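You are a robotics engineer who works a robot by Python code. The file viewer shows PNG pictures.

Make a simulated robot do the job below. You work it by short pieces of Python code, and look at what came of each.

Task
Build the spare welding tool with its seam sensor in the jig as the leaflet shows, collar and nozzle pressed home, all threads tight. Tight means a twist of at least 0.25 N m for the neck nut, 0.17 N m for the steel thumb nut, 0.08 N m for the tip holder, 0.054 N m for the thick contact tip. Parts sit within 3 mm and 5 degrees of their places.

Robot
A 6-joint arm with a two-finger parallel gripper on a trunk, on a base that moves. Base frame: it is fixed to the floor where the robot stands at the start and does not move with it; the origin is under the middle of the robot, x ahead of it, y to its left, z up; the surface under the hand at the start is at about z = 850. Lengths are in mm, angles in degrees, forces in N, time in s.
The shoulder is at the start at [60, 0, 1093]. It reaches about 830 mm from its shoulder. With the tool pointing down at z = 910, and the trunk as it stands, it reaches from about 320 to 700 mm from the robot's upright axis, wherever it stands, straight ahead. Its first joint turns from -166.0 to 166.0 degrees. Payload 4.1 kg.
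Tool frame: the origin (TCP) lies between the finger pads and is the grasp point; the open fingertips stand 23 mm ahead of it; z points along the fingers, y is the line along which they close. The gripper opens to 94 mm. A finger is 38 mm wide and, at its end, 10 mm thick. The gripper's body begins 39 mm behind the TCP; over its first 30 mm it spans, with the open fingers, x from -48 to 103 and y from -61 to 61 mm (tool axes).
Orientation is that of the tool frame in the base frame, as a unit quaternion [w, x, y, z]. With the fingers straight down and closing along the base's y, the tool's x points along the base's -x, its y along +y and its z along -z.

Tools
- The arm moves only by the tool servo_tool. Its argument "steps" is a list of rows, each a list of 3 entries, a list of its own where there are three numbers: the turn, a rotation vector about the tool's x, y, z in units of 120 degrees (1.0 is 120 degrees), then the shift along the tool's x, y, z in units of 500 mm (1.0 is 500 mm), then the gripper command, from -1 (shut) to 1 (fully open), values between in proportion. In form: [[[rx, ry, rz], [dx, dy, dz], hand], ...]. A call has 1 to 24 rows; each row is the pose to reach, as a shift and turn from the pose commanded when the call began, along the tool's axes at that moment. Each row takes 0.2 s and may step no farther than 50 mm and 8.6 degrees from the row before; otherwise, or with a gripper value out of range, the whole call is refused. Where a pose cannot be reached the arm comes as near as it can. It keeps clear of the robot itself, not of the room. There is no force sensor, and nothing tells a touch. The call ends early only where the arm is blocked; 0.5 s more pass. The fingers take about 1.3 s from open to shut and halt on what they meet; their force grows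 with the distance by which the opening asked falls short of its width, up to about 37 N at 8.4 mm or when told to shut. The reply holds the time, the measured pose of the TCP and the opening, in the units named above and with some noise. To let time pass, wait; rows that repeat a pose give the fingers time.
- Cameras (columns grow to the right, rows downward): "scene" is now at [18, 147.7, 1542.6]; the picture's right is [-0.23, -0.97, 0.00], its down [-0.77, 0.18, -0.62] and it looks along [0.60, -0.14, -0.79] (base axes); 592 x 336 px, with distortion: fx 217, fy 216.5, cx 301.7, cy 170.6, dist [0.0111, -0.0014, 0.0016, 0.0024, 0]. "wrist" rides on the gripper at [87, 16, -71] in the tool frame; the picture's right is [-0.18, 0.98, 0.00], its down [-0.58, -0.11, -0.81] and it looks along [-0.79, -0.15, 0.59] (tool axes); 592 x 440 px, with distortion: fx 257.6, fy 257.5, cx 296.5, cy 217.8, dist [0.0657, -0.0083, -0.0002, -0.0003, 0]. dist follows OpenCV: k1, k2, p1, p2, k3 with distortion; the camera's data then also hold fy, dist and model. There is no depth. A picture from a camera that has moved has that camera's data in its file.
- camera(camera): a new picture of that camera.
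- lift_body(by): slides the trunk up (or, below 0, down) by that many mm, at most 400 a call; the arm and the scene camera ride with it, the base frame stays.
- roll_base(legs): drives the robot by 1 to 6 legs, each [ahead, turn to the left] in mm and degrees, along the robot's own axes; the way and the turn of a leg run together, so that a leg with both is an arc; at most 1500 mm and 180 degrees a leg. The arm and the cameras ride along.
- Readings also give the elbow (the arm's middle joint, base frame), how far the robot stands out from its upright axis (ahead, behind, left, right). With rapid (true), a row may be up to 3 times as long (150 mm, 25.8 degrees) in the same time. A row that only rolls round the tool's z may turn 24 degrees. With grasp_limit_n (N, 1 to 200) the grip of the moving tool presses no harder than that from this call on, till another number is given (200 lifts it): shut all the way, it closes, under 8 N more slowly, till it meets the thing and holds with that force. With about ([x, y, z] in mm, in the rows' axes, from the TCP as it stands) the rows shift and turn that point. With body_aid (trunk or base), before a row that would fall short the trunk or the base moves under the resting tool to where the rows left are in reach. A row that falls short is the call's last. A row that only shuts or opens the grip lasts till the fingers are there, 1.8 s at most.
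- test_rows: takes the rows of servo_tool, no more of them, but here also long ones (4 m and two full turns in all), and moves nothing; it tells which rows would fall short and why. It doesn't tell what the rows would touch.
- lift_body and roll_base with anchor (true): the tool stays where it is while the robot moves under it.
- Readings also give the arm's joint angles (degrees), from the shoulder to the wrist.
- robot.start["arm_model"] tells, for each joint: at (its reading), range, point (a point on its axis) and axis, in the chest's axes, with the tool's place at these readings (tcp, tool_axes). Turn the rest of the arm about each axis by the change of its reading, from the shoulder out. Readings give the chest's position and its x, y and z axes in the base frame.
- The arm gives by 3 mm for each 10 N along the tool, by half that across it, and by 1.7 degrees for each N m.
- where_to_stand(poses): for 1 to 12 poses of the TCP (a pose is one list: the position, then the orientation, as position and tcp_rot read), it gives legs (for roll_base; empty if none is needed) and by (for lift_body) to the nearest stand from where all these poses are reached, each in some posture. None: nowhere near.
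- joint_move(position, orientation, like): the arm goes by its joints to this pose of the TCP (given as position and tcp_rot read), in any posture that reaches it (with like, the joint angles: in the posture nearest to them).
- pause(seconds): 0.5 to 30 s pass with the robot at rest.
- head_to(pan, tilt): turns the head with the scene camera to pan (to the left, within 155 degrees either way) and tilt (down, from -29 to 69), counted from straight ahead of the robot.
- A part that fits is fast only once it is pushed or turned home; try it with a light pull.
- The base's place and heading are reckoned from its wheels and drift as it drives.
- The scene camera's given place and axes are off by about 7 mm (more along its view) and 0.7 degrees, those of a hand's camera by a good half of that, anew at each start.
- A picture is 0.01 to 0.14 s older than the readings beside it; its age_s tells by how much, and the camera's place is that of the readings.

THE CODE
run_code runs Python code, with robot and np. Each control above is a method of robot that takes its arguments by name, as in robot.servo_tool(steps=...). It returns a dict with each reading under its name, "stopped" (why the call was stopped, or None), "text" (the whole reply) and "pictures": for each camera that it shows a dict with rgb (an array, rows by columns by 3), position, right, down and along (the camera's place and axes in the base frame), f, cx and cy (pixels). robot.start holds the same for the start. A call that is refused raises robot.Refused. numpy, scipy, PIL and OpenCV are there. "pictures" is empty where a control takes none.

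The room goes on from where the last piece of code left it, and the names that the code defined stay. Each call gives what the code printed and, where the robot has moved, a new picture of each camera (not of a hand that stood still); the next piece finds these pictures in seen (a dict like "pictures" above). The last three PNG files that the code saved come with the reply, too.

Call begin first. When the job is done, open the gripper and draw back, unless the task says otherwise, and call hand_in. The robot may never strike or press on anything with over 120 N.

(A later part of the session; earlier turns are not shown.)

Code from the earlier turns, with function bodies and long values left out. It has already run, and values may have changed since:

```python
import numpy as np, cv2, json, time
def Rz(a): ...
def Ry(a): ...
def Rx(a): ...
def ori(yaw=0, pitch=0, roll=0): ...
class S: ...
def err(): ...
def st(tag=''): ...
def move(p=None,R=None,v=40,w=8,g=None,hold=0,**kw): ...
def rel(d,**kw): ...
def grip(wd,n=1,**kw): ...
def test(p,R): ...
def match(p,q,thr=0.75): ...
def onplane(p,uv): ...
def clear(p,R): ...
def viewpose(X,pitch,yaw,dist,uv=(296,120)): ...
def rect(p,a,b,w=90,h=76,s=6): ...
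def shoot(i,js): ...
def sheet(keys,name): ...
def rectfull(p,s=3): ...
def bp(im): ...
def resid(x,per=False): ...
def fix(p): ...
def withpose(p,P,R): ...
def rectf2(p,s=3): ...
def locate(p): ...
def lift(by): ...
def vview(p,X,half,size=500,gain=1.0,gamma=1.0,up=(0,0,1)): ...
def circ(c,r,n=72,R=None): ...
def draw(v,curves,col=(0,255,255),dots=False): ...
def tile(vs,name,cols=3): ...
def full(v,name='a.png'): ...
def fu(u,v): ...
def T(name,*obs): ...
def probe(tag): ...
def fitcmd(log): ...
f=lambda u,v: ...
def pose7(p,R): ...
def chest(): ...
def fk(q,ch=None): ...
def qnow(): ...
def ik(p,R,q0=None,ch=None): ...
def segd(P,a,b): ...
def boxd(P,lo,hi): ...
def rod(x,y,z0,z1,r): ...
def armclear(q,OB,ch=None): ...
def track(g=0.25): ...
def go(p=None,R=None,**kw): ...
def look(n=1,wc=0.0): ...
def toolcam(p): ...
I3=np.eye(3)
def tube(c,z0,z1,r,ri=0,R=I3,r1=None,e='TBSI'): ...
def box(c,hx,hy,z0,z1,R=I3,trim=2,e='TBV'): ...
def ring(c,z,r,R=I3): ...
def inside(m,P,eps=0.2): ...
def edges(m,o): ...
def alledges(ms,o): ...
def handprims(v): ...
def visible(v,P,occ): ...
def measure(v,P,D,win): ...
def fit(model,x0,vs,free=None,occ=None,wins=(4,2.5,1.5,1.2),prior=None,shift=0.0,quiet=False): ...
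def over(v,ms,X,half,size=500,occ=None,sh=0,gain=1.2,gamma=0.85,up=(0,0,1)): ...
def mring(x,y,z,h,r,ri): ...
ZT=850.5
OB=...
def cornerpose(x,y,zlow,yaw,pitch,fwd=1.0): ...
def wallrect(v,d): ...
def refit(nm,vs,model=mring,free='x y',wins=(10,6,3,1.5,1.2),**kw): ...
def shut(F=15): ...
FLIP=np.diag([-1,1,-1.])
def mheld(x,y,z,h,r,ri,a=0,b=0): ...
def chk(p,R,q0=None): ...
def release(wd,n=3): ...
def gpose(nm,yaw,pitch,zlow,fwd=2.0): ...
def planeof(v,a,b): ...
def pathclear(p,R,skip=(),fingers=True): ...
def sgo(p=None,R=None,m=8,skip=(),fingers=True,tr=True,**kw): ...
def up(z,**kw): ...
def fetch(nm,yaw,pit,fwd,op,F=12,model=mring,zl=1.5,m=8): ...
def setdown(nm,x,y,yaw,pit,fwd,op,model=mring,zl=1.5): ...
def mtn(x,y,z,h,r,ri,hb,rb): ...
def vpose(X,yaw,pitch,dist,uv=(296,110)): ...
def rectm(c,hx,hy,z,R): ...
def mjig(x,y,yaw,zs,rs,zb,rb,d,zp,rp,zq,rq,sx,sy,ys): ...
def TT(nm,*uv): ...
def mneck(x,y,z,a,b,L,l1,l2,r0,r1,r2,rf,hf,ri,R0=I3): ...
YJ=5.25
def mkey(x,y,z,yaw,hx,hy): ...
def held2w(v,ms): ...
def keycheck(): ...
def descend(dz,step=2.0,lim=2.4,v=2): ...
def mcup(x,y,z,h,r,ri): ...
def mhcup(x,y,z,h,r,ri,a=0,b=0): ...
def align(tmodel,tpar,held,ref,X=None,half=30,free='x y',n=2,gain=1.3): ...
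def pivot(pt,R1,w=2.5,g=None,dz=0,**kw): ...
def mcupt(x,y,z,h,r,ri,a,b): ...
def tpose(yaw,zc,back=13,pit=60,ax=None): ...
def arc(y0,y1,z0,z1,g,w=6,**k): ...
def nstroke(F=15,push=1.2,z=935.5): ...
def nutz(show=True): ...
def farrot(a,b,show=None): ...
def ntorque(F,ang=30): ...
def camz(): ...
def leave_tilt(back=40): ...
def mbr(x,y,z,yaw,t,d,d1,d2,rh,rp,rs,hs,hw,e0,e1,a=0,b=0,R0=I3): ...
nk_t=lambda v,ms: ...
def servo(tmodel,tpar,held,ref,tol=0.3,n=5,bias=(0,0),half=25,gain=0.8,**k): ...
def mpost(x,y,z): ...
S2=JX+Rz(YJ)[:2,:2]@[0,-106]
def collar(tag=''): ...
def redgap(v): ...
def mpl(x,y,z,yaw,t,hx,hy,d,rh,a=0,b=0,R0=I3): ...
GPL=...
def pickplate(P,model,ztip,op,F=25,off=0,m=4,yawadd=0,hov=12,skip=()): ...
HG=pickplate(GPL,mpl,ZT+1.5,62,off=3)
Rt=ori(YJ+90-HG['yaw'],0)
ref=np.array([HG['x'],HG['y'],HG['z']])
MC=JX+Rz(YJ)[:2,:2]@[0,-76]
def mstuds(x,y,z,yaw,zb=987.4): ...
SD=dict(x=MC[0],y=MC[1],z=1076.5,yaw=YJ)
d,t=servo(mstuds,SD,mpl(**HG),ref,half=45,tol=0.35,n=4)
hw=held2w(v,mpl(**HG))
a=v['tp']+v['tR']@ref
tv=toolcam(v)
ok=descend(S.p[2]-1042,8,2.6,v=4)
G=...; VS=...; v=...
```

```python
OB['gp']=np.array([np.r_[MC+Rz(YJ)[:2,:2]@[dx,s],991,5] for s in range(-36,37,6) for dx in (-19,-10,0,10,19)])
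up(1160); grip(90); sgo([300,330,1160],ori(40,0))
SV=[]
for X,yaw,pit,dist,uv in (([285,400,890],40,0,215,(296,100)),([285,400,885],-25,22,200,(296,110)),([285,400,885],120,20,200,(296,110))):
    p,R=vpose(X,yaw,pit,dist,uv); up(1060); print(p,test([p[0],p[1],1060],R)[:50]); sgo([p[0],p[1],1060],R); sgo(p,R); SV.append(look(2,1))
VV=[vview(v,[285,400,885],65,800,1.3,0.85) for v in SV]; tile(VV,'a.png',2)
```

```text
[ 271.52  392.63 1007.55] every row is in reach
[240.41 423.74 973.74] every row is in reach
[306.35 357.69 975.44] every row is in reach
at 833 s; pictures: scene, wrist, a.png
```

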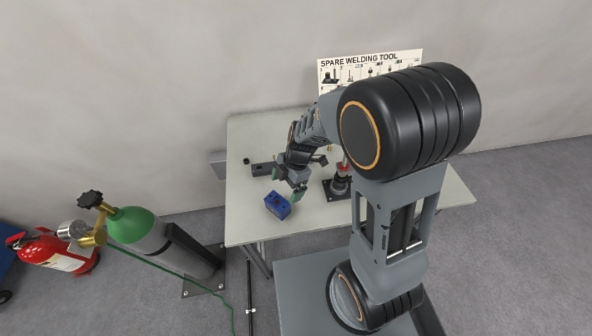

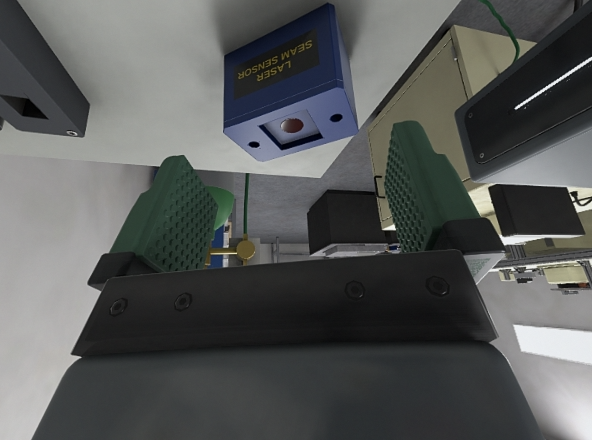

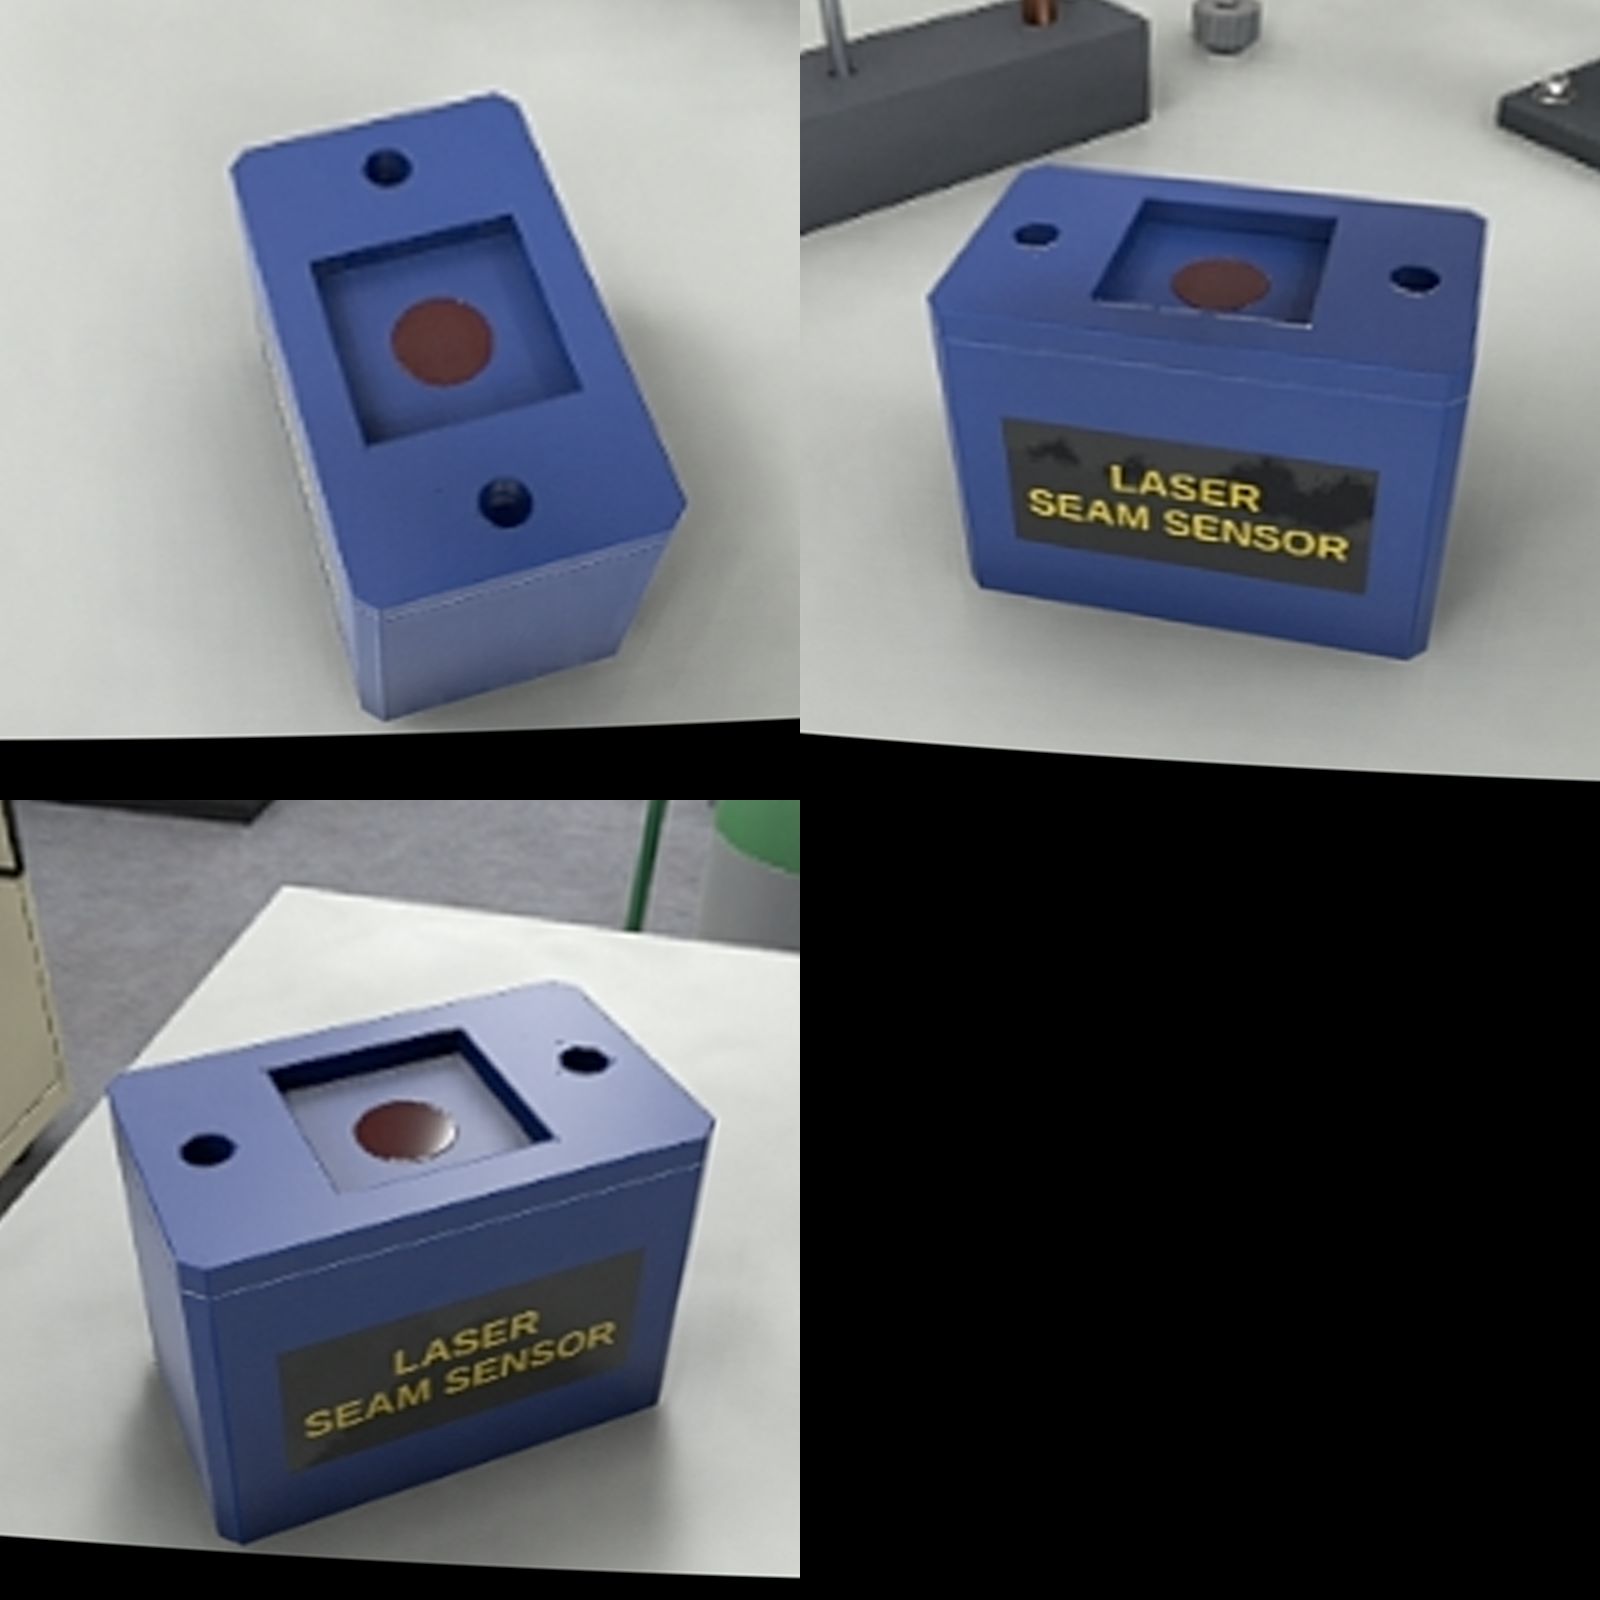

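```python
a=TT('h1',(387,167),(1036,234),(207,1149)); b=TT('h2',(504,502),(1416,278),(584,1059)); c=(a+b)/2; print(np.linalg.norm(a-b))
def mhs(x,y,z,yaw,t,hx,hy,d,rh,q,a=0,b=0,R0=I3):
    R=Rx(a)@Ry(b)@R0@Rz(yaw); c=np.array([x,y,z])
    return [box(c,hx,hy,0,t,R,trim=4,e='TB'),ring(c+R@[d,0,0],t,rh,R),ring(c-R@[d,0,0],t,rh,R),box(c,q,q,t,t,R,trim=1,e='T')]
HS=fit(mhs,dict(x=c[0],y=c[1],z=ZT,yaw=np.degrees(np.arctan2(a[1]-b[1],a[0]-b[0])),t=c[2]-ZT,hx=40,hy=23,d=30,rh=3.5,q=15.5),SV,'x y z yaw t hx hy d rh q',shift=0.4,prior=dict(z=(ZT,0.4)))
tile([over(v,mhs(**HS),c-[0,0,20],60,530,sh=S.sh[k]) for k,v in enumerate(SV)],'c.png')
del OB['blue']; VS=[]
up(1020); sgo([HS['x'],HS['y'],1020],ori(HS['yaw'],0))
HH=pickplate(HS,mhs,HS['z']+HS['t']-28,62,F=200)
tile(VS,'b.png'); VS=[]
up(1200); Rt=ori(YJ+90-HH['yaw'],0); ref=np.array([HH['x'],HH['y'],HH['z']])
p=np.r_[MC,0]-Rt@ref; sgo([p[0],p[1],1200],Rt); go([p[0],p[1],1076.5+HH['z']+36],v=10)
d,t=align(mstuds,SD,mhs(**HH),ref,half=60)
tile(VS,'a.png')
```

```text
h1 [285.15 402.91 916.3 ] [119.8 146.2 236.1]
h2 [284.44 379.12 910.56] [124.9 114.3 259.5]
24.488594695751825
{'x': 284.75, 'y': 392.19, 'z': 850.54, 'yaw': 87.41, 't': 61.92, 'hx': 40.49, 'hy': 22.6, 'd': 29.23, 'rh': 3.53, 'q': 15.32} n [64, 60, 60] mad 0.11 sh [[-0.0, -0.2, -0.1], [0.1, 0.2, -0.0], [-0.1, 0.0, 0.1]]
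{'x': 284.69, 'y': 392.26, 'yaw': 85.95} n [40] mad 0.16
STOPPED: stopped in row 7: the arm was blocked; the commanded pose is now the measured one
 t 841.4 cmd [284.69 392.26 907.45] meas [287.  393.8 930.6] e [ 2.31  1.54 23.15] eR [ 0.   -0.    1.05] w 61.9 j [-28.2, 17.1, 0.0, 130.6, 0.2, 32.3, -52.7]
Traceback (most recent call last):
  File "code97", line 10, in <module>
    HH=pickplate(HS,mhs,HS['z']+HS['t']-28,62,F=200)
  File "code92", line 6, in pickplate
    sgo(*pose(P,ztip),m=m,v=5,tr=False,skip=skip); va=look(1,1); print('width',shut(F)); zt=va['tp'][2]-P['z']
    ~~~^^^^^^^^^^^^^^^^^^^^^^^^^^^^^^^^^^^^^^^^^^
RuntimeError: stopped: stopped in row 7: the arm was blocked; the commanded pose is now the measured one
at 841 s; pictures: scene, wrist, c.png
```

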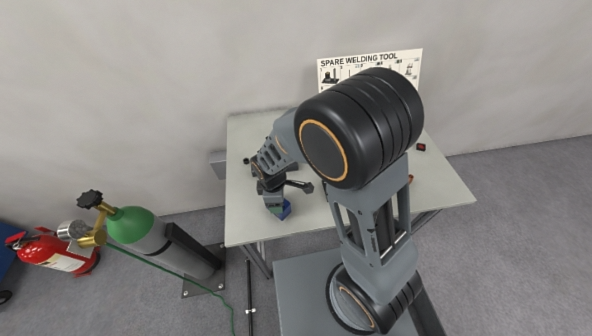

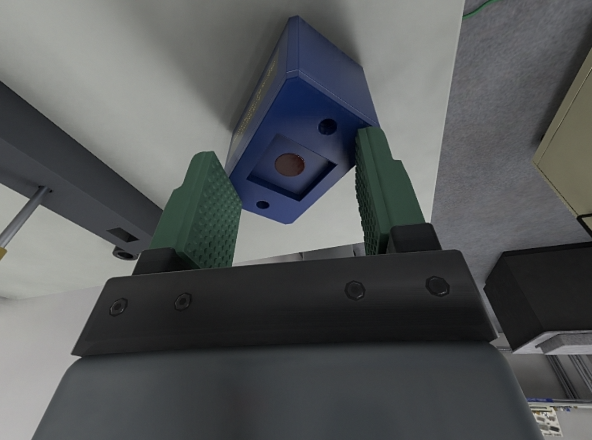

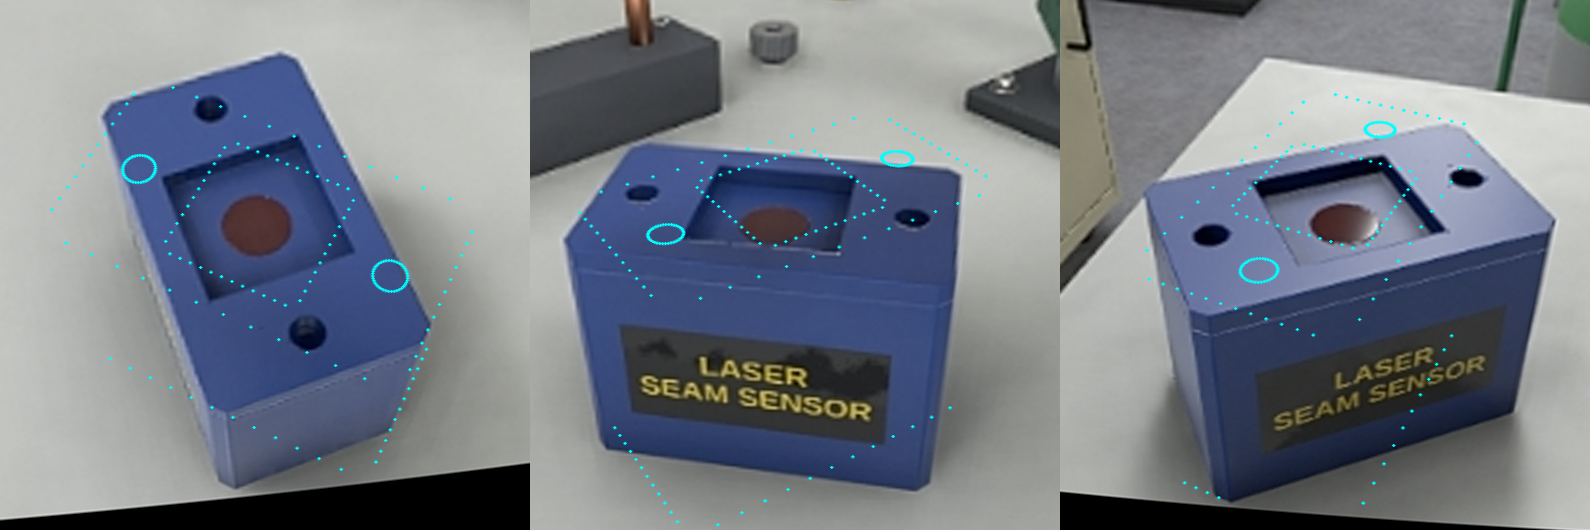

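```python
rel([0,0,45],v=8); go(); go(); st()
a=TT('h1',(387,167),(1036,234),(584,1059)); b=TT('h2',(504,502),(1416,278),(207,1149)); c=(a+b)/2; print(np.linalg.norm(a-b))
HS=fit(mhs,dict(x=c[0],y=c[1],z=ZT,yaw=np.degrees(np.arctan2(a[1]-b[1],a[0]-b[0])),t=c[2]-ZT,hx=40,hy=23,d=30,rh=3.5,q=15.5),SV,'x y z yaw t hx hy d rh q',shift=0.4,prior=dict(z=(ZT,0.4)))
VS=[over(v,mhs(**HS),c-[0,0,20],60,530,sh=S.sh[k]) for k,v in enumerate(SV)]
v=look(2,1); H1=fit(mhs,HS,[v],'x y yaw'); VS.append(over(v,mhs(**H1),c-[0,0,20],60,530))
tile(VS,'a.png',2)
```

```text
t 843.8 cmd [286.26 394.02 974.52] meas [285.3 394.3 973.1] e [-0.96  0.28 -1.42] eR [ 0.    0.   -0.09] w 61.9 j [-28.4, 10.4, 0.0, 129.6, 0.2, 39.9, -52.4]
h1 [309.32 415.25 908.77] [0.5 0.5 0.3]
h2 [266.57 373.59 908.76] [1.7 2.  1.4]
59.69018782108536
{'x': 288.06, 'y': 394.42, 'z': 850.84, 'yaw': 44.37, 't': 57.58, 'hx': 39.75, 'hy': 23.75, 'd': 29.8, 'rh': 3.7, 'q': 16.25} n [200, 186, 196] mad 0.08 sh [[0.0, 0.1, -0.0], [0.0, -0.2, 0.2], [-0.1, 0.1, 0.1]]
{'x': 287.01, 'y': 393.43, 'yaw': 44.19} n [195] mad 0.16
at 844 s; pictures: scene, wrist, a.png
```

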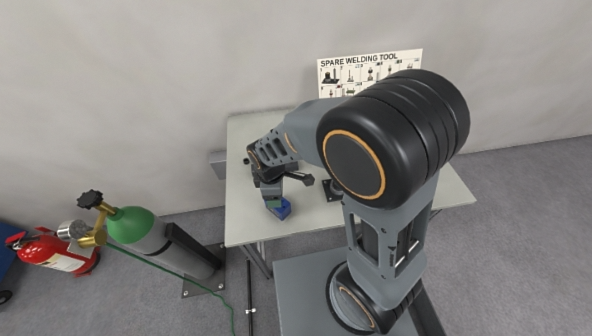

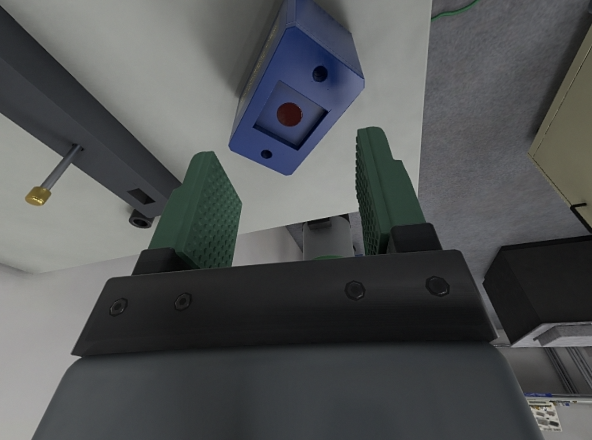

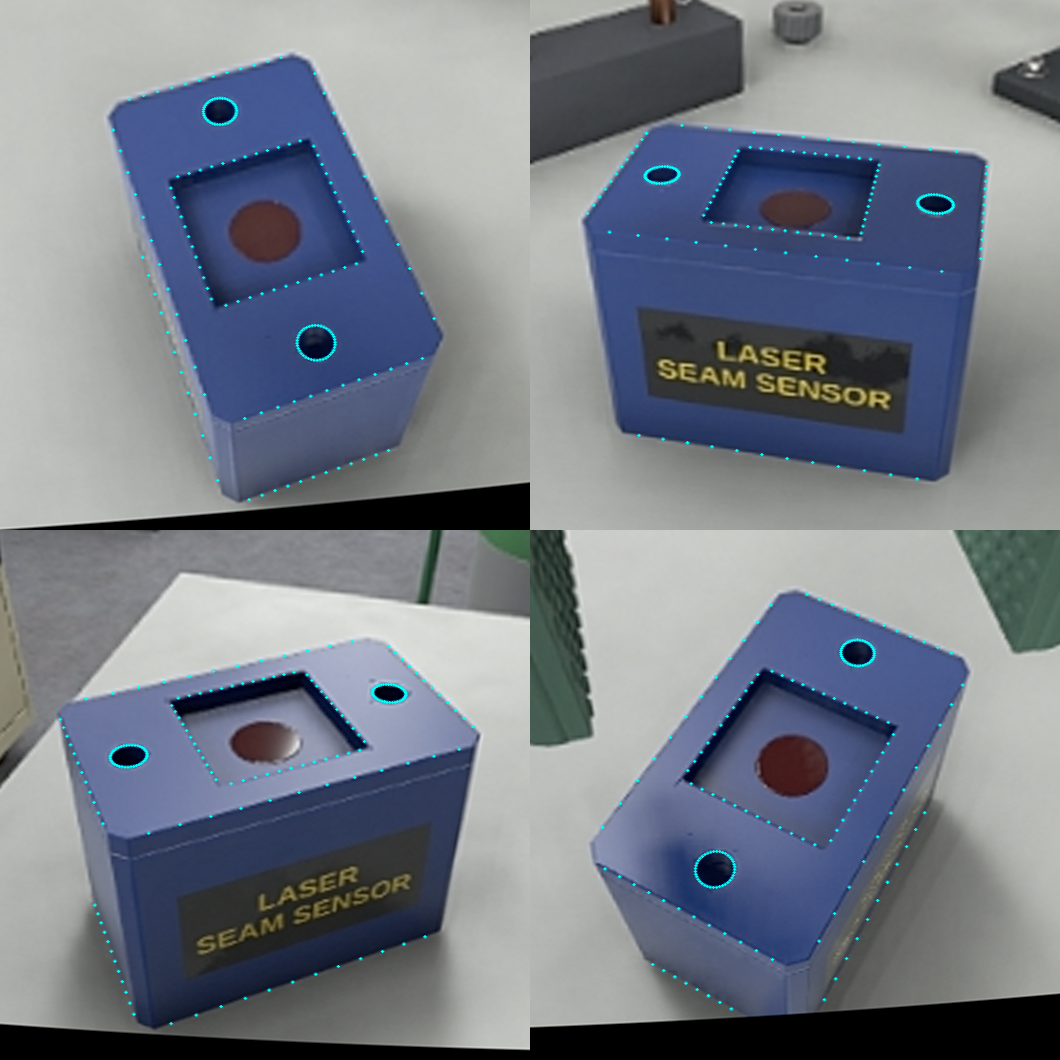

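```python
def pickplate(P,model,ztip,op,F=25,off=0,m=4,yawadd=0,hov=12,skip=()):
    def pose(P,z): R=ori(P['yaw']+yawadd,0); return np.array([P['x'],P['y'],z+23])+R@[off,0,0],R
    grip(op); p,R=pose(P,P['z']+P['t']+hov+20); sgo([p[0],p[1],max(S.p[2],p[2])],R,m=m,skip=skip); sgo(p,R,m=m,skip=skip)
    sgo(*pose(P,P['z']+P['t']+hov-8),m=m,v=8,skip=skip); v=look(1,1); P2=fit(model,P,[v],'x y yaw',wins=(4,2,1.2))
    assert abs(P2['x']-P['x'])+abs(P2['y']-P['y'])<4 and abs(P2['yaw']-P['yaw'])<1.5
    P=P2; p,R=pose(P,ztip); assert pathclear(p,R,skip)[0]>=m
    move([p[0],p[1],S.p[2]],R); assert descend(S.p[2]-p[2],4,2.6,v=4)
    va=look(1,1); print('width',shut(F)); zt=va['tp'][2]-P['z']
    rel([0,0,8],v=3); rel([0,0,25],v=8); v=look(2); tv=toolcam(v)
    Hh=fit(model,dict(P,x=-off,y=0,z=zt,yaw=-yawadd,R0=FLIP,a=0,b=0),[tv],'x y z yaw b',wins=(4,2,1.2,1.2),prior=dict(z=(zt,0.3),b=(0,0.4)))
    VS.append(over(tv,model(**Hh),[0,0,zt-P['t']/2],55,700,up=(0,0,-1))); return Hh
VS=[]; HS.update(x=H1['x'],y=H1['y'],yaw=H1['yaw'])
HH=pickplate(HS,mhs,HS['z']+HS['t']-28,64,F=200)
tile(VS,'b.png'); VS=[]
up(1210); Rt=ori(YJ+90-HH['yaw'],0); ref=np.array([HH['x'],HH['y'],HH['z']])
p=np.r_[MC,0]-Rt@ref; sgo([p[0],p[1],1210],Rt); go([p[0],p[1],1076.5+HH['z']+38],v=10)
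d,t=align(mstuds,SD,mhs(**HH),ref,half=60)
tile(VS,'a.png')
```

```text
{'x': 287.78, 'y': 394.29, 'yaw': 44.26} n [187] mad 0.18
931.5:(1.1 -1.8 -0.1) 927.5:(0.0 -1.0 -0.4) 923.5:(0.2 -0.3 -0.5) 919.5:(0.3 -0.2 0.3) 915.5:(0.7 -1.2 -0.1) 911.5:(1.3 0.4 1.2) 907.5:(2.1 0.1 0.0) 903.5:(2.3 0.3 -0.8) 903.4:(2.3 0.3 -0.5)
width 47.8
{'x': 0.72, 'y': 0.3, 'z': 52.93, 'yaw': -0.11, 'b': -0.17} n [174] mad 0.21
{'x': 354.29, 'y': 103.78} n [53] mad 0.21
to go [ -0.93   1.57 -37.84]
at 863 s; pictures: scene, wrist, b.png, a.png
```

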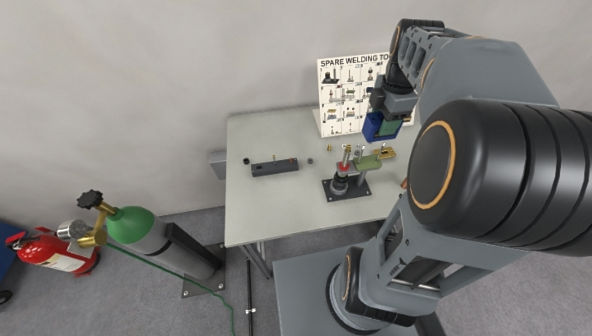

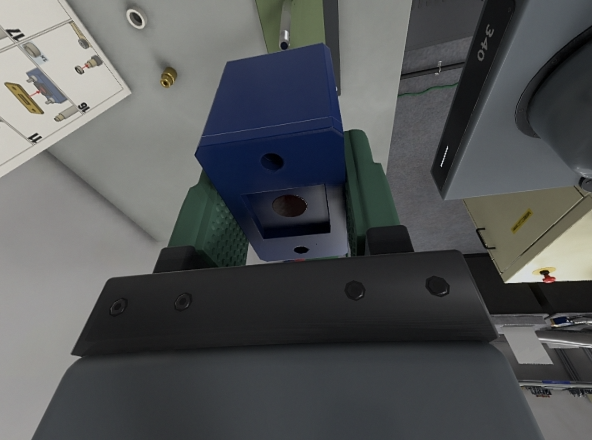

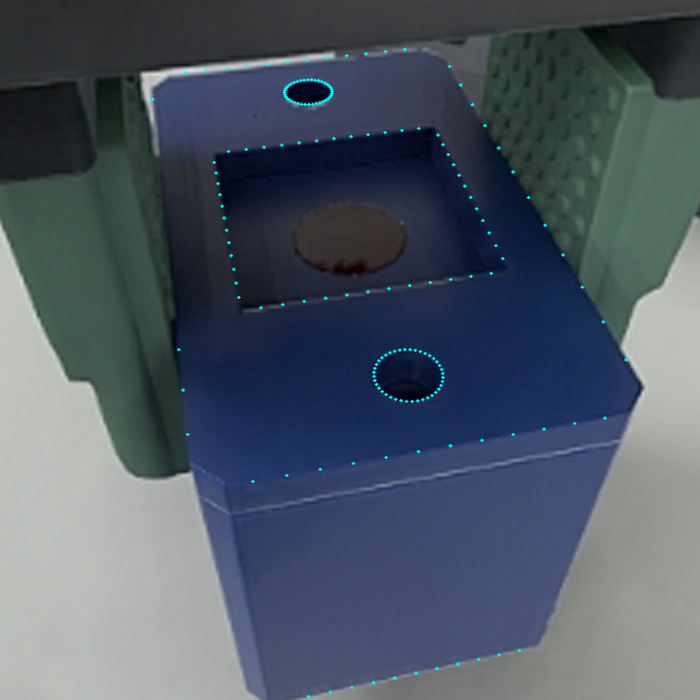

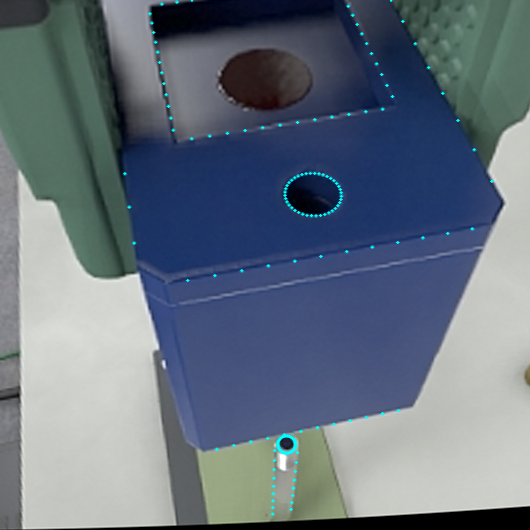

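```python
v=look(3); hw=held2w(v,mhs(**HH))
t=fit(mstuds,dict(SD),[v],'x y',occ=hw,wins=(3,2,1.2)); g=fit(mpl,dict(G,z=987.4),[v],'x y',occ=hw+mstuds(**t),wins=(3,2,1.2)); dg=(g['x']-t['x'],g['y']-t['y']); print(dg)
def mtg(x,y,z,yaw): return mstuds(x,y,z,yaw,995.4)+mpl(**dict(G,x=x+dg[0],y=y+dg[1],z=987.4))
VS=[]; rel([-0.7,1.2,-20],v=5); d,t=align(mtg,SD,mhs(**HH),ref,half=60)
rel([d[0]*.8,d[1]*.8,d[2]+2],v=4); d,t=servo(mtg,SD,mhs(**HH),ref,half=60,tol=0.35,n=4)
tile(VS[-2:],'a.png')
```

```text
{'x': 354.28, 'y': 103.76} n [54] mad 0.23
numpy/_core/fromnumeric.py:3860: RuntimeWarning: Mean of empty slice.
  return _methods._mean(a, axis=axis, dtype=dtype,
numpy/_core/_methods.py:144: RuntimeWarning: invalid value encountered in scalar divide
  ret = ret.dtype.type(ret / rcount)
{'x': 361.68, 'y': 23.52} n [0] mad nan
(7.405101273801051, -80.24380385340132)
{'x': 353.89, 'y': 102.52} n [25] mad 0.22
to go [ -0.53  -1.46 -16.25]
{'x': 354.12, 'y': 102.1} n [15] mad 0.09
to go [-0.43 -0.52 -2.56]
{'x': 354.1, 'y': 101.92} n [15] mad 0.14
to go [-0.43 -0.69 -2.65]
{'x': 353.01, 'y': 101.39} n [18] mad 0.13
to go [ 0.56 -0.08 -3.81]
{'x': 355.81, 'y': 109.64} n [15] mad 0.23
to go [ 1.47  7.53 -3.53]
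at 866 s; pictures: scene, wrist, a.png
```

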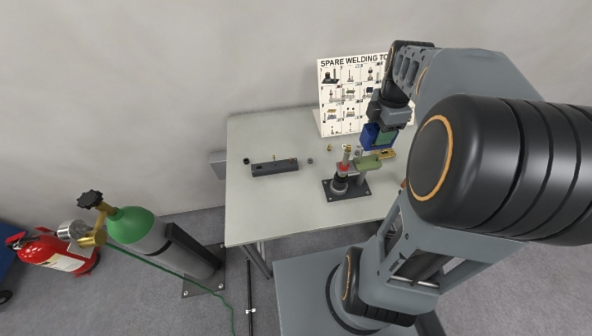

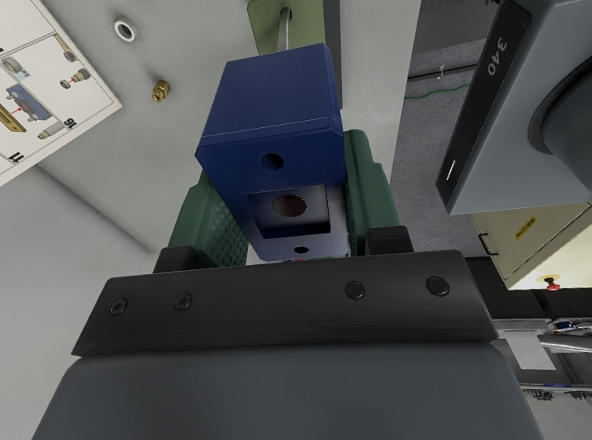

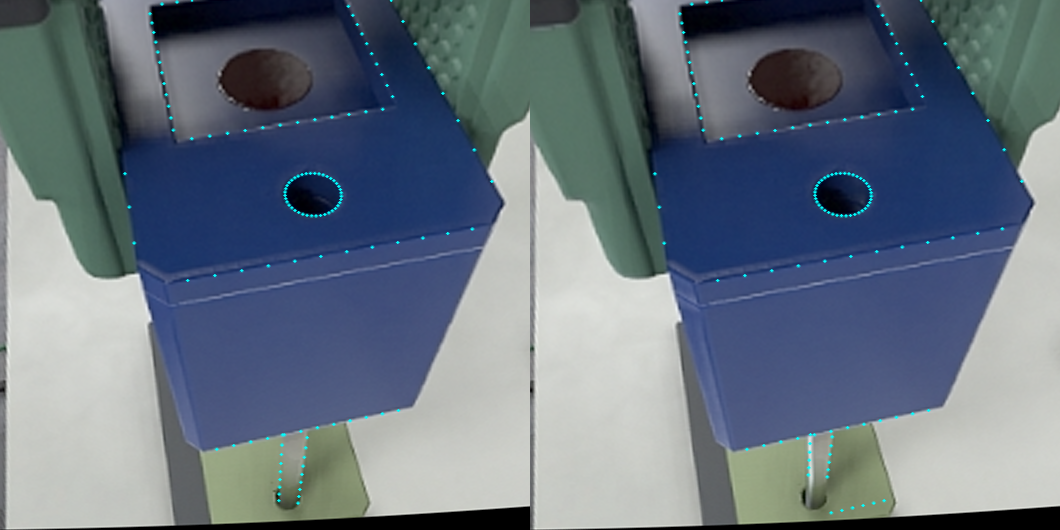

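```python
dg=(0.0,-0.5); SD.update(x=354.2,y=103.7)
def align(tmodel,tpar,held,ref,X=None,half=30,free='x y',n=2,gain=1.3):
    v=look(n,0); hw=held2w(v,held)
    t=fit(tmodel,tpar,[v],free,occ=hw,wins=(3,2,1.2),prior=dict(x=(tpar['x'],1.5),y=(tpar['y'],1.5)))
    a=v['tp']+v['tR']@np.asarray(ref,float); d=np.array([t['x'],t['y'],t['z']])-a; print('to go',d,'at',a)
    VS.append(over(v,tmodel(**t)+hw,a if X is None else X,half,530,gain=gain,gamma=.8))
    assert abs(t['x']-tpar['x'])<2.5 and abs(t['y']-tpar['y'])<2.5
    return d,t
VS=[]; d,t=align(mtg,SD,mhs(**HH),ref,X=[*S2,1010],half=35)
tile(VS,'a.png')
```

```text
{'x': 354.16, 'y': 104.55} n [55] mad 0.14
to go [-0.19  2.43 -3.53] at [ 354.34  102.11 1080.03]
at 866 s; pictures: a.png
```

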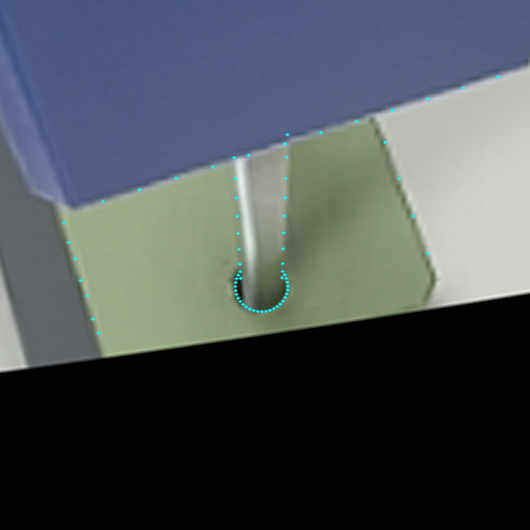

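```python
VS=[]; rel([-0.1,1.9,-1]); d,t=align(mtg,SD,mhs(**HH),ref,X=[*S2,1010],half=35)
if abs(d[1]-0.3)>0.5 or abs(d[0])>0.4: rel([d[0]*.8,(d[1]-0.3)*.8,0]); d,t=align(mtg,SD,mhs(**HH),ref,X=[*S2,1010],half=35)
ok=descend(12,1.5,2.3); d,t=align(mtg,SD,mhs(**HH),ref,X=[*S2,1010],half=35)
tile(VS,'a.png')
```

```text
{'x': 353.58, 'y': 104.15} n [46] mad 0.13
to go [ 0.27 -0.85 -2.02] at [ 353.31  104.99 1078.52]
{'x': 354.77, 'y': 103.87} n [58] mad 0.09
to go [ 0.25  1.27 -3.14] at [ 354.51  102.61 1079.64]
1130.6:(-0.1 0.9 -1.3) 1129.1:(0.3 -0.3 -1.3) 1127.6:(0.2 -0.5 -0.2) 1126.1:(1.1 0.0 0.3) 1124.6:(0.5 -0.7 -0.1) 1123.1:(1.2 0.9 -0.3) 1121.6:(0.4 -0.1 -1.2) 1120.1:(2.2 0.2 0.2)
{'x': 354.94, 'y': 104.12} n [50] mad 0.12
to go [-0.29  1.1   8.85] at [ 355.23  103.02 1067.65]
at 871 s; pictures: scene, wrist, a.png
```

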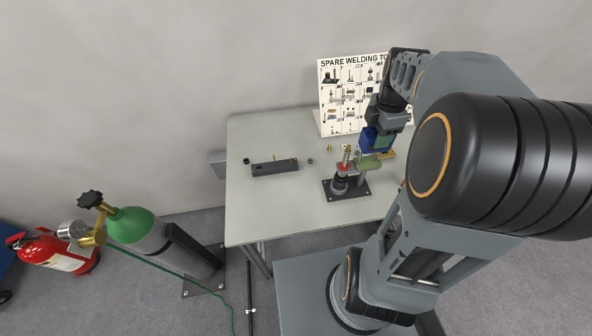

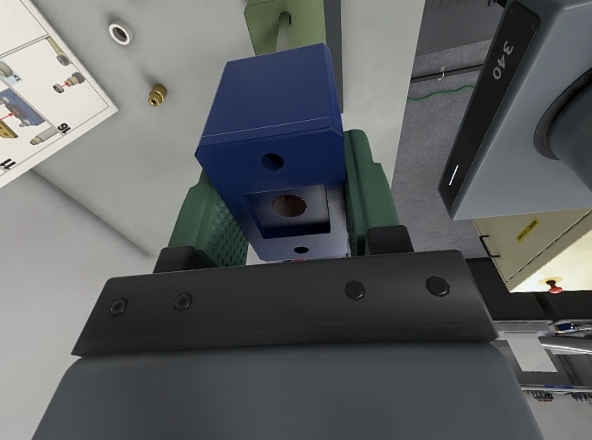

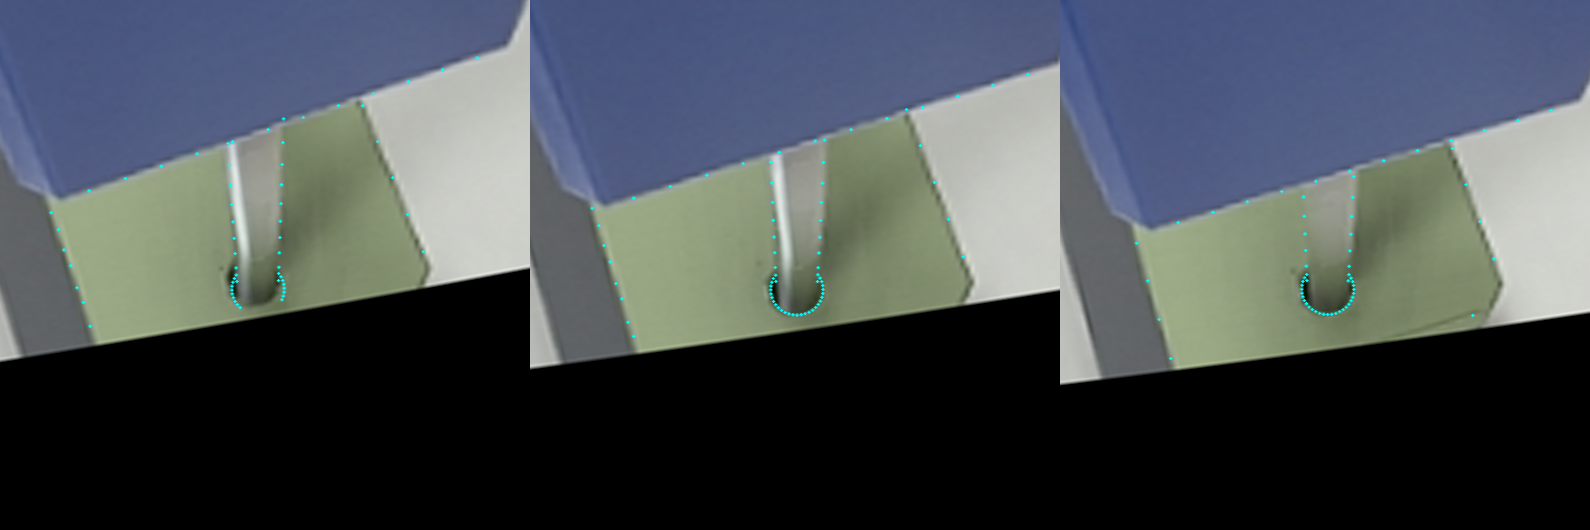

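```python
rel([0,0.4,-2]); zf=995.4+HH['z']
ok=descend(S.p[2]-(zf+3),5,2.6,v=4)
if ok: ok2=descend(5,1.5,2.0)
v=look(); print('bottom',(v['tp']+v['tR']@ref)); VS=[vview(v,[*MC,1050],55,700,1.4,.8)]
if ok:
    rel([0,0,1.5]); release(64); rel([0,0,70],v=12); go(); v=look(2,1)
    HJ=fit(mhs,dict(HS,x=MC[0],y=MC[1]+0.5,z=995.4,yaw=YJ+90),[v],'x y z yaw',wins=(4,2,1.2),prior=dict(x=(MC[0],.5),y=(MC[1]+.5,.5)),occ=mstuds(**SD,zb=1053))
    VS.append(over(v,mhs(**HJ),[*MC,1045],55,700))
tile(VS,'a.png')
```

```text
1113.1:(1.3 -0.6 -1.0) 1108.1:(0.7 0.5 -0.5) 1103.1:(0.1 0.1 -0.3) 1098.1:(1.2 0.7 0.3) 1093.1:(1.7 -1.4 -1.0) 1088.1:(0.4 -0.6 -1.0) 1083.1:(0.9 -0.2 -1.2) 1078.1:(-0.0 -0.5 -0.2) 1073.1:(2.1 0.5 -1.1) 1068.1:(-0.4 -0.6 -1.9) 1063.1:(0.5 -0.5 -0.5) 1058.1:(-0.2 -1.2 -0.4) 1053.1:(1.6 -0.9 -0.7) 1051.3:(-0.3 1.1 -1.4)
1049.8:(1.3 0.2 -1.5) 1048.3:(-0.0 0.4 0.1) 1046.8:(0.1 0.4 1.5) 1046.3:(0.1 0.4 2.0)
bottom [353.8  103.91 995.79]
{'x': 353.73, 'y': 103.07, 'z': 996.56, 'yaw': 95.31} n [153] mad 0.19
at 887 s; pictures: scene, wrist, a.png
```

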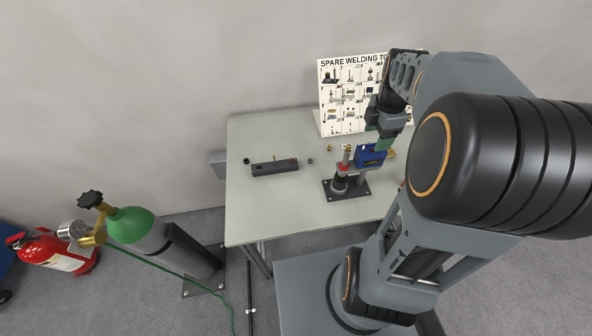

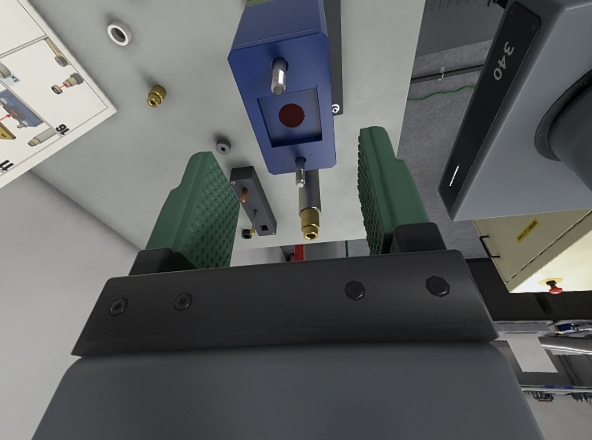

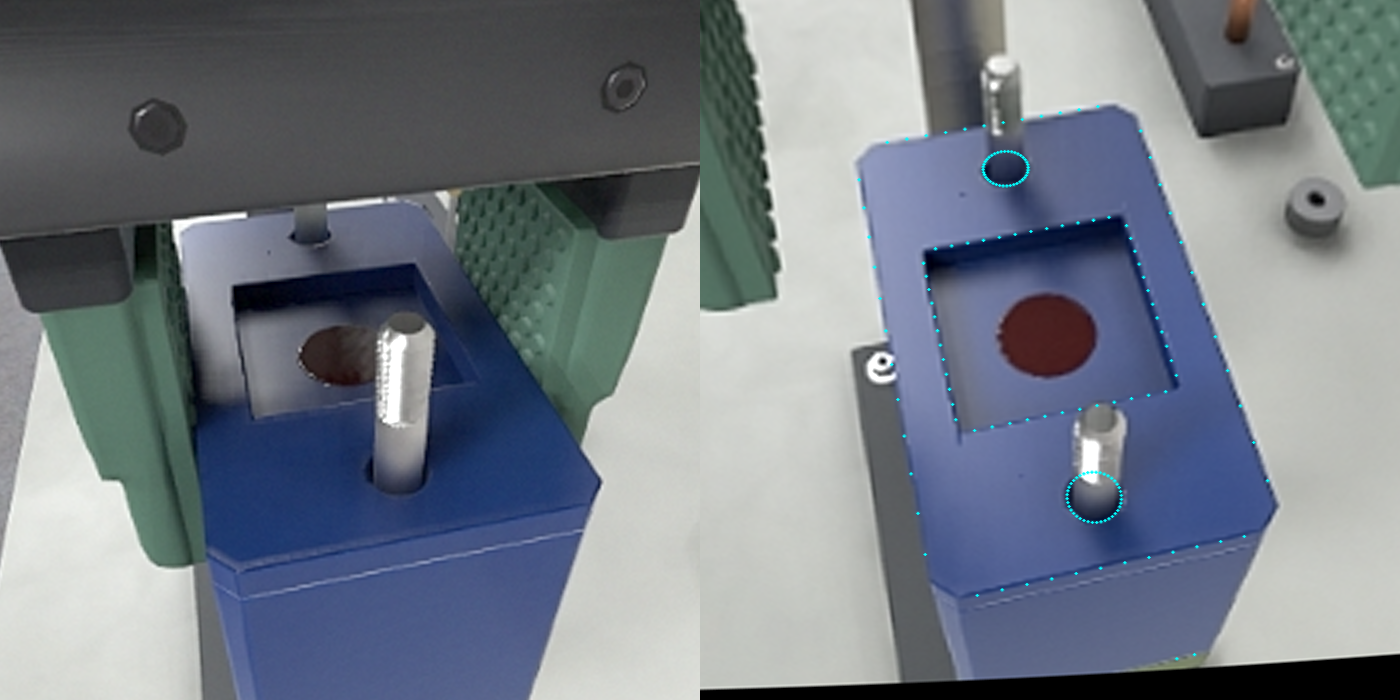

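```python
OB['hs']=np.array([np.r_[MC+Rz(YJ)[:2,:2]@[dx,s],z,5] for s in range(-35,36,7) for dx in (-19,-10,0,10,19) for z in (1002,1025,1049)])
HV=[v]; up(1150); sgo([350,103,1135],ori(5,0)); HV.append(look(2,1)); sgo([330,80,1125],ori(50,20)); HV.append(look(2,1))
def mtop(x,y,z,yaw,sx,sy,zs,syaw,dep):
    R=Rz(yaw); c=np.array([x,y,z])
    return [box(c,23.75,39.75,-57.6,0,R,trim=4,e='T'),box(c,16.25,16.25,0,0,R,trim=1,e='T')]+mstuds(x+sx,y+sy,zs,syaw,z)
TP=fit(mtop,dict(x=353.9,y=103.3,z=1053.6,yaw=5.3,sx=0,sy=0.3,zs=1076.5,syaw=5.3,dep=5),HV,'x y z yaw sx sy zs syaw',shift=0.4,wins=(3,2,1.2,1.2))
tile([over(v,mtop(**TP),[*MC,1058],50,530,sh=S.sh[k]) for k,v in enumerate(HV)],'a.png')
up(1150); sgo([420,-60,1150],ori(-20,0)); sgo([490,-180,1000],ori(-35,5)); sgo([505,-190,945]); D1=look(1,1); sgo([495,-175,925],ori(-75,20)); D2=look(1,1)
VV=[vview(v,[515,-197,856],35,800,1.5,.75) for v in (D1,D2)]; tile(VV,'b.png')
```

```text
{'x': 353.82, 'y': 103.73, 'z': 1053.53, 'yaw': 5.55, 'sx': 0.22, 'sy': 0.09, 'zs': 1076.31, 'syaw': 5.47} n [220, 216, 220] mad 0.2 sh [[-0.1, -0.4, 0.2], [-0.0, 0.2, 0.1], [0.1, 0.1, -0.4]]
at 900 s; pictures: scene, wrist, a.png, b.png
```

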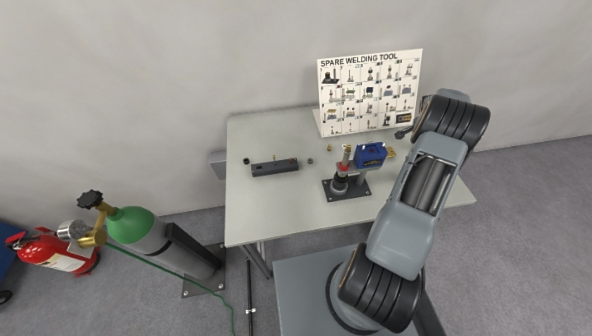

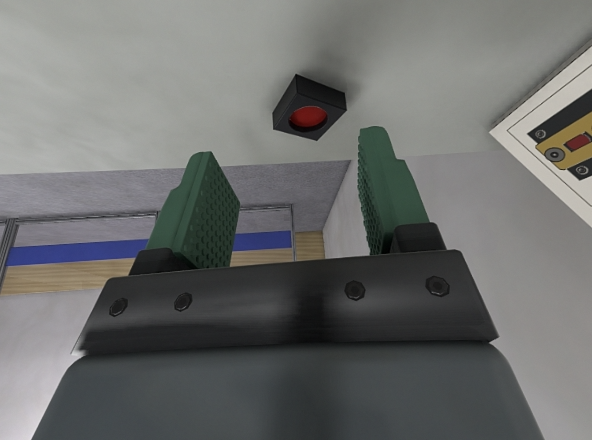

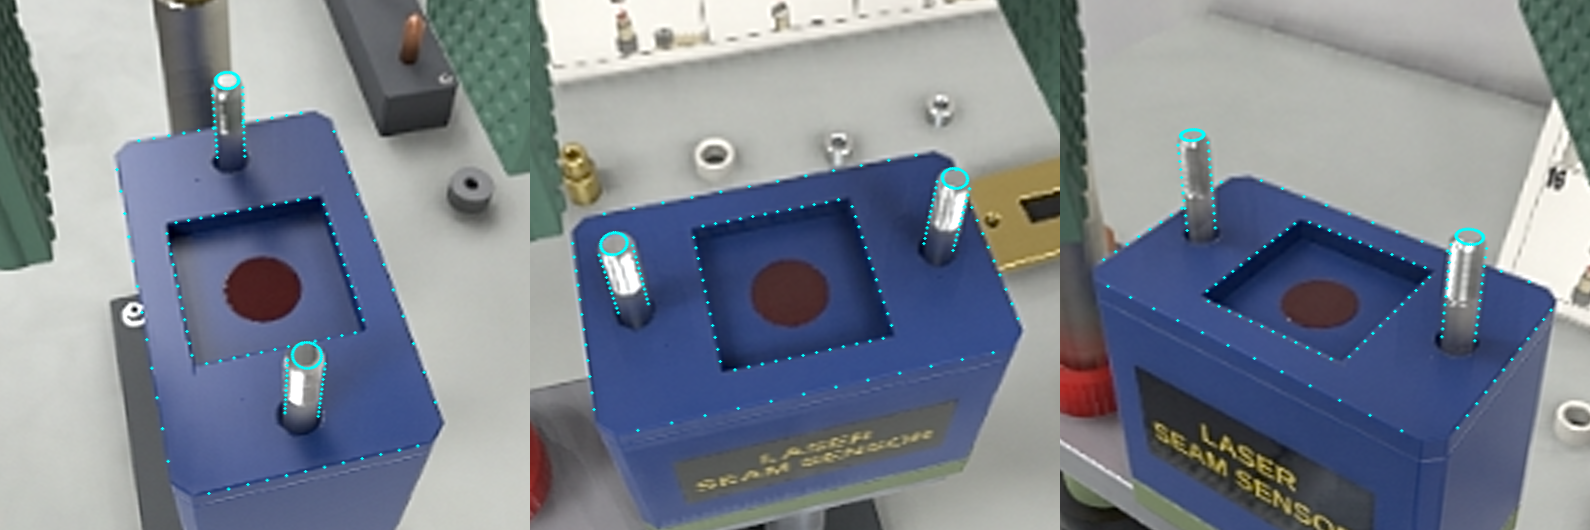

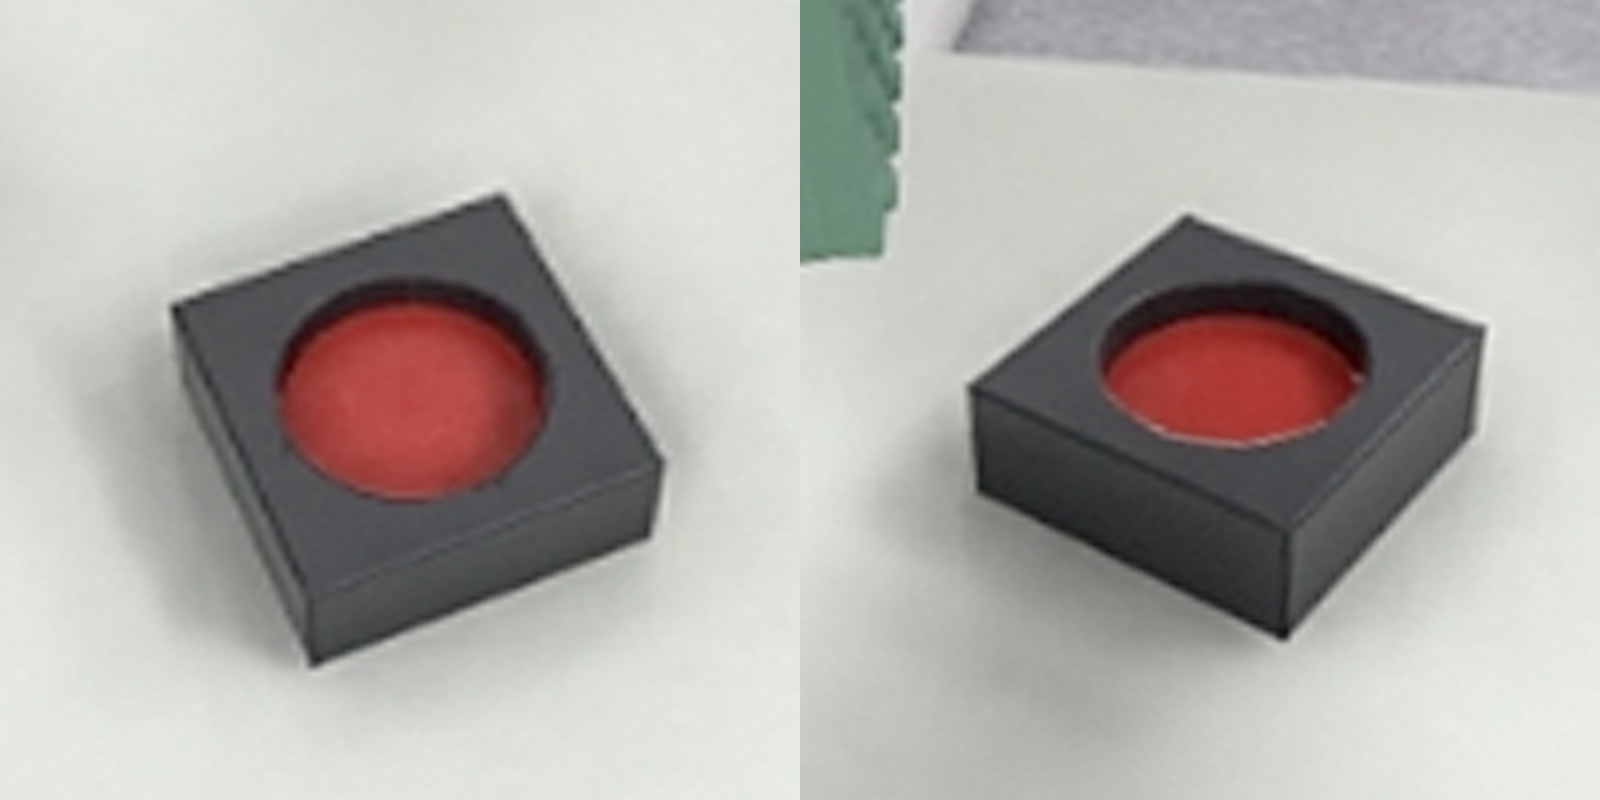

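```python
cs=[TT('c',(172,305),(970,385)),TT('c',(503,192),(1187,215)),TT('c',(665,460),(1486,327)),TT('c',(312,600),(1288,530))]; c=np.mean(cs,0); e=cs[0]-cs[3]
def mfl(x,y,z,yaw,t,hx,hy,rg,a=0,b=0,R0=I3):
    R=Rx(a)@Ry(b)@R0@Rz(yaw); c=np.array([x,y,z]); return [box(c,hx,hy,0,t,R,trim=1,e='TBV'),ring(c,t,rg,R)]
FL=fit(mfl,dict(x=c[0],y=c[1],z=ZT,yaw=np.degrees(np.arctan2(e[1],e[0])),t=c[2]-ZT,hx=16,hy=16,rg=12),[D1,D2],'x y z yaw t hx hy rg',shift=0.4,prior=dict(z=(ZT,0.4)))
tile([over(v,mfl(**FL),c,30,600,sh=S.sh[k],gain=1.5,gamma=.75) for k,v in enumerate((D1,D2))],'a.png')
for pit in (0,3,6):
    R=ori(FL['yaw'],pit); p=np.array([FL['x'],FL['y'],ZT+7])-R@[0,0,23]; print(pit,ik(p,R),test(p,R)[:60])
print(S.r['chest position'])
```

```text
c [ 532.48 -186.96  862.62] [3.  3.1]
c [ 520.7  -216.34  862.39] [4.4 4.2]
c [ 491.63 -204.51  862.47] [5.1 4.9]
c [ 503.45 -175.38  862.16] [0.5 0.6]
{'x': 512.2, 'y': -195.79, 'z': 850.54, 'yaw': -22.16, 't': 11.68, 'hx': 15.89, 'hy': 15.93, 'rg': 11.41} n [148, 149] mad 0.12 sh [[0.3, 0.0, 0.2], [-0.3, -0.0, -0.1]]
0 (array([ 44.73,  74.85,  34.14,   0.  ,  71.  , -16.31]), 2.771052094713836e-13) every row is in reach
3 (array([ 45.  ,  70.75,  42.16,   0.95,  64.21, -16.97]), 4.700643396028212e-13) every row is in reach
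6 (array([ 45.27,  67.61,  48.41,   2.05,  58.24, -17.84]), 4.3571617569455434e-13) every row is in reach
[-49.2, 196.5, 1086.3]
at 900 s; pictures: scene, wrist, a.png
```

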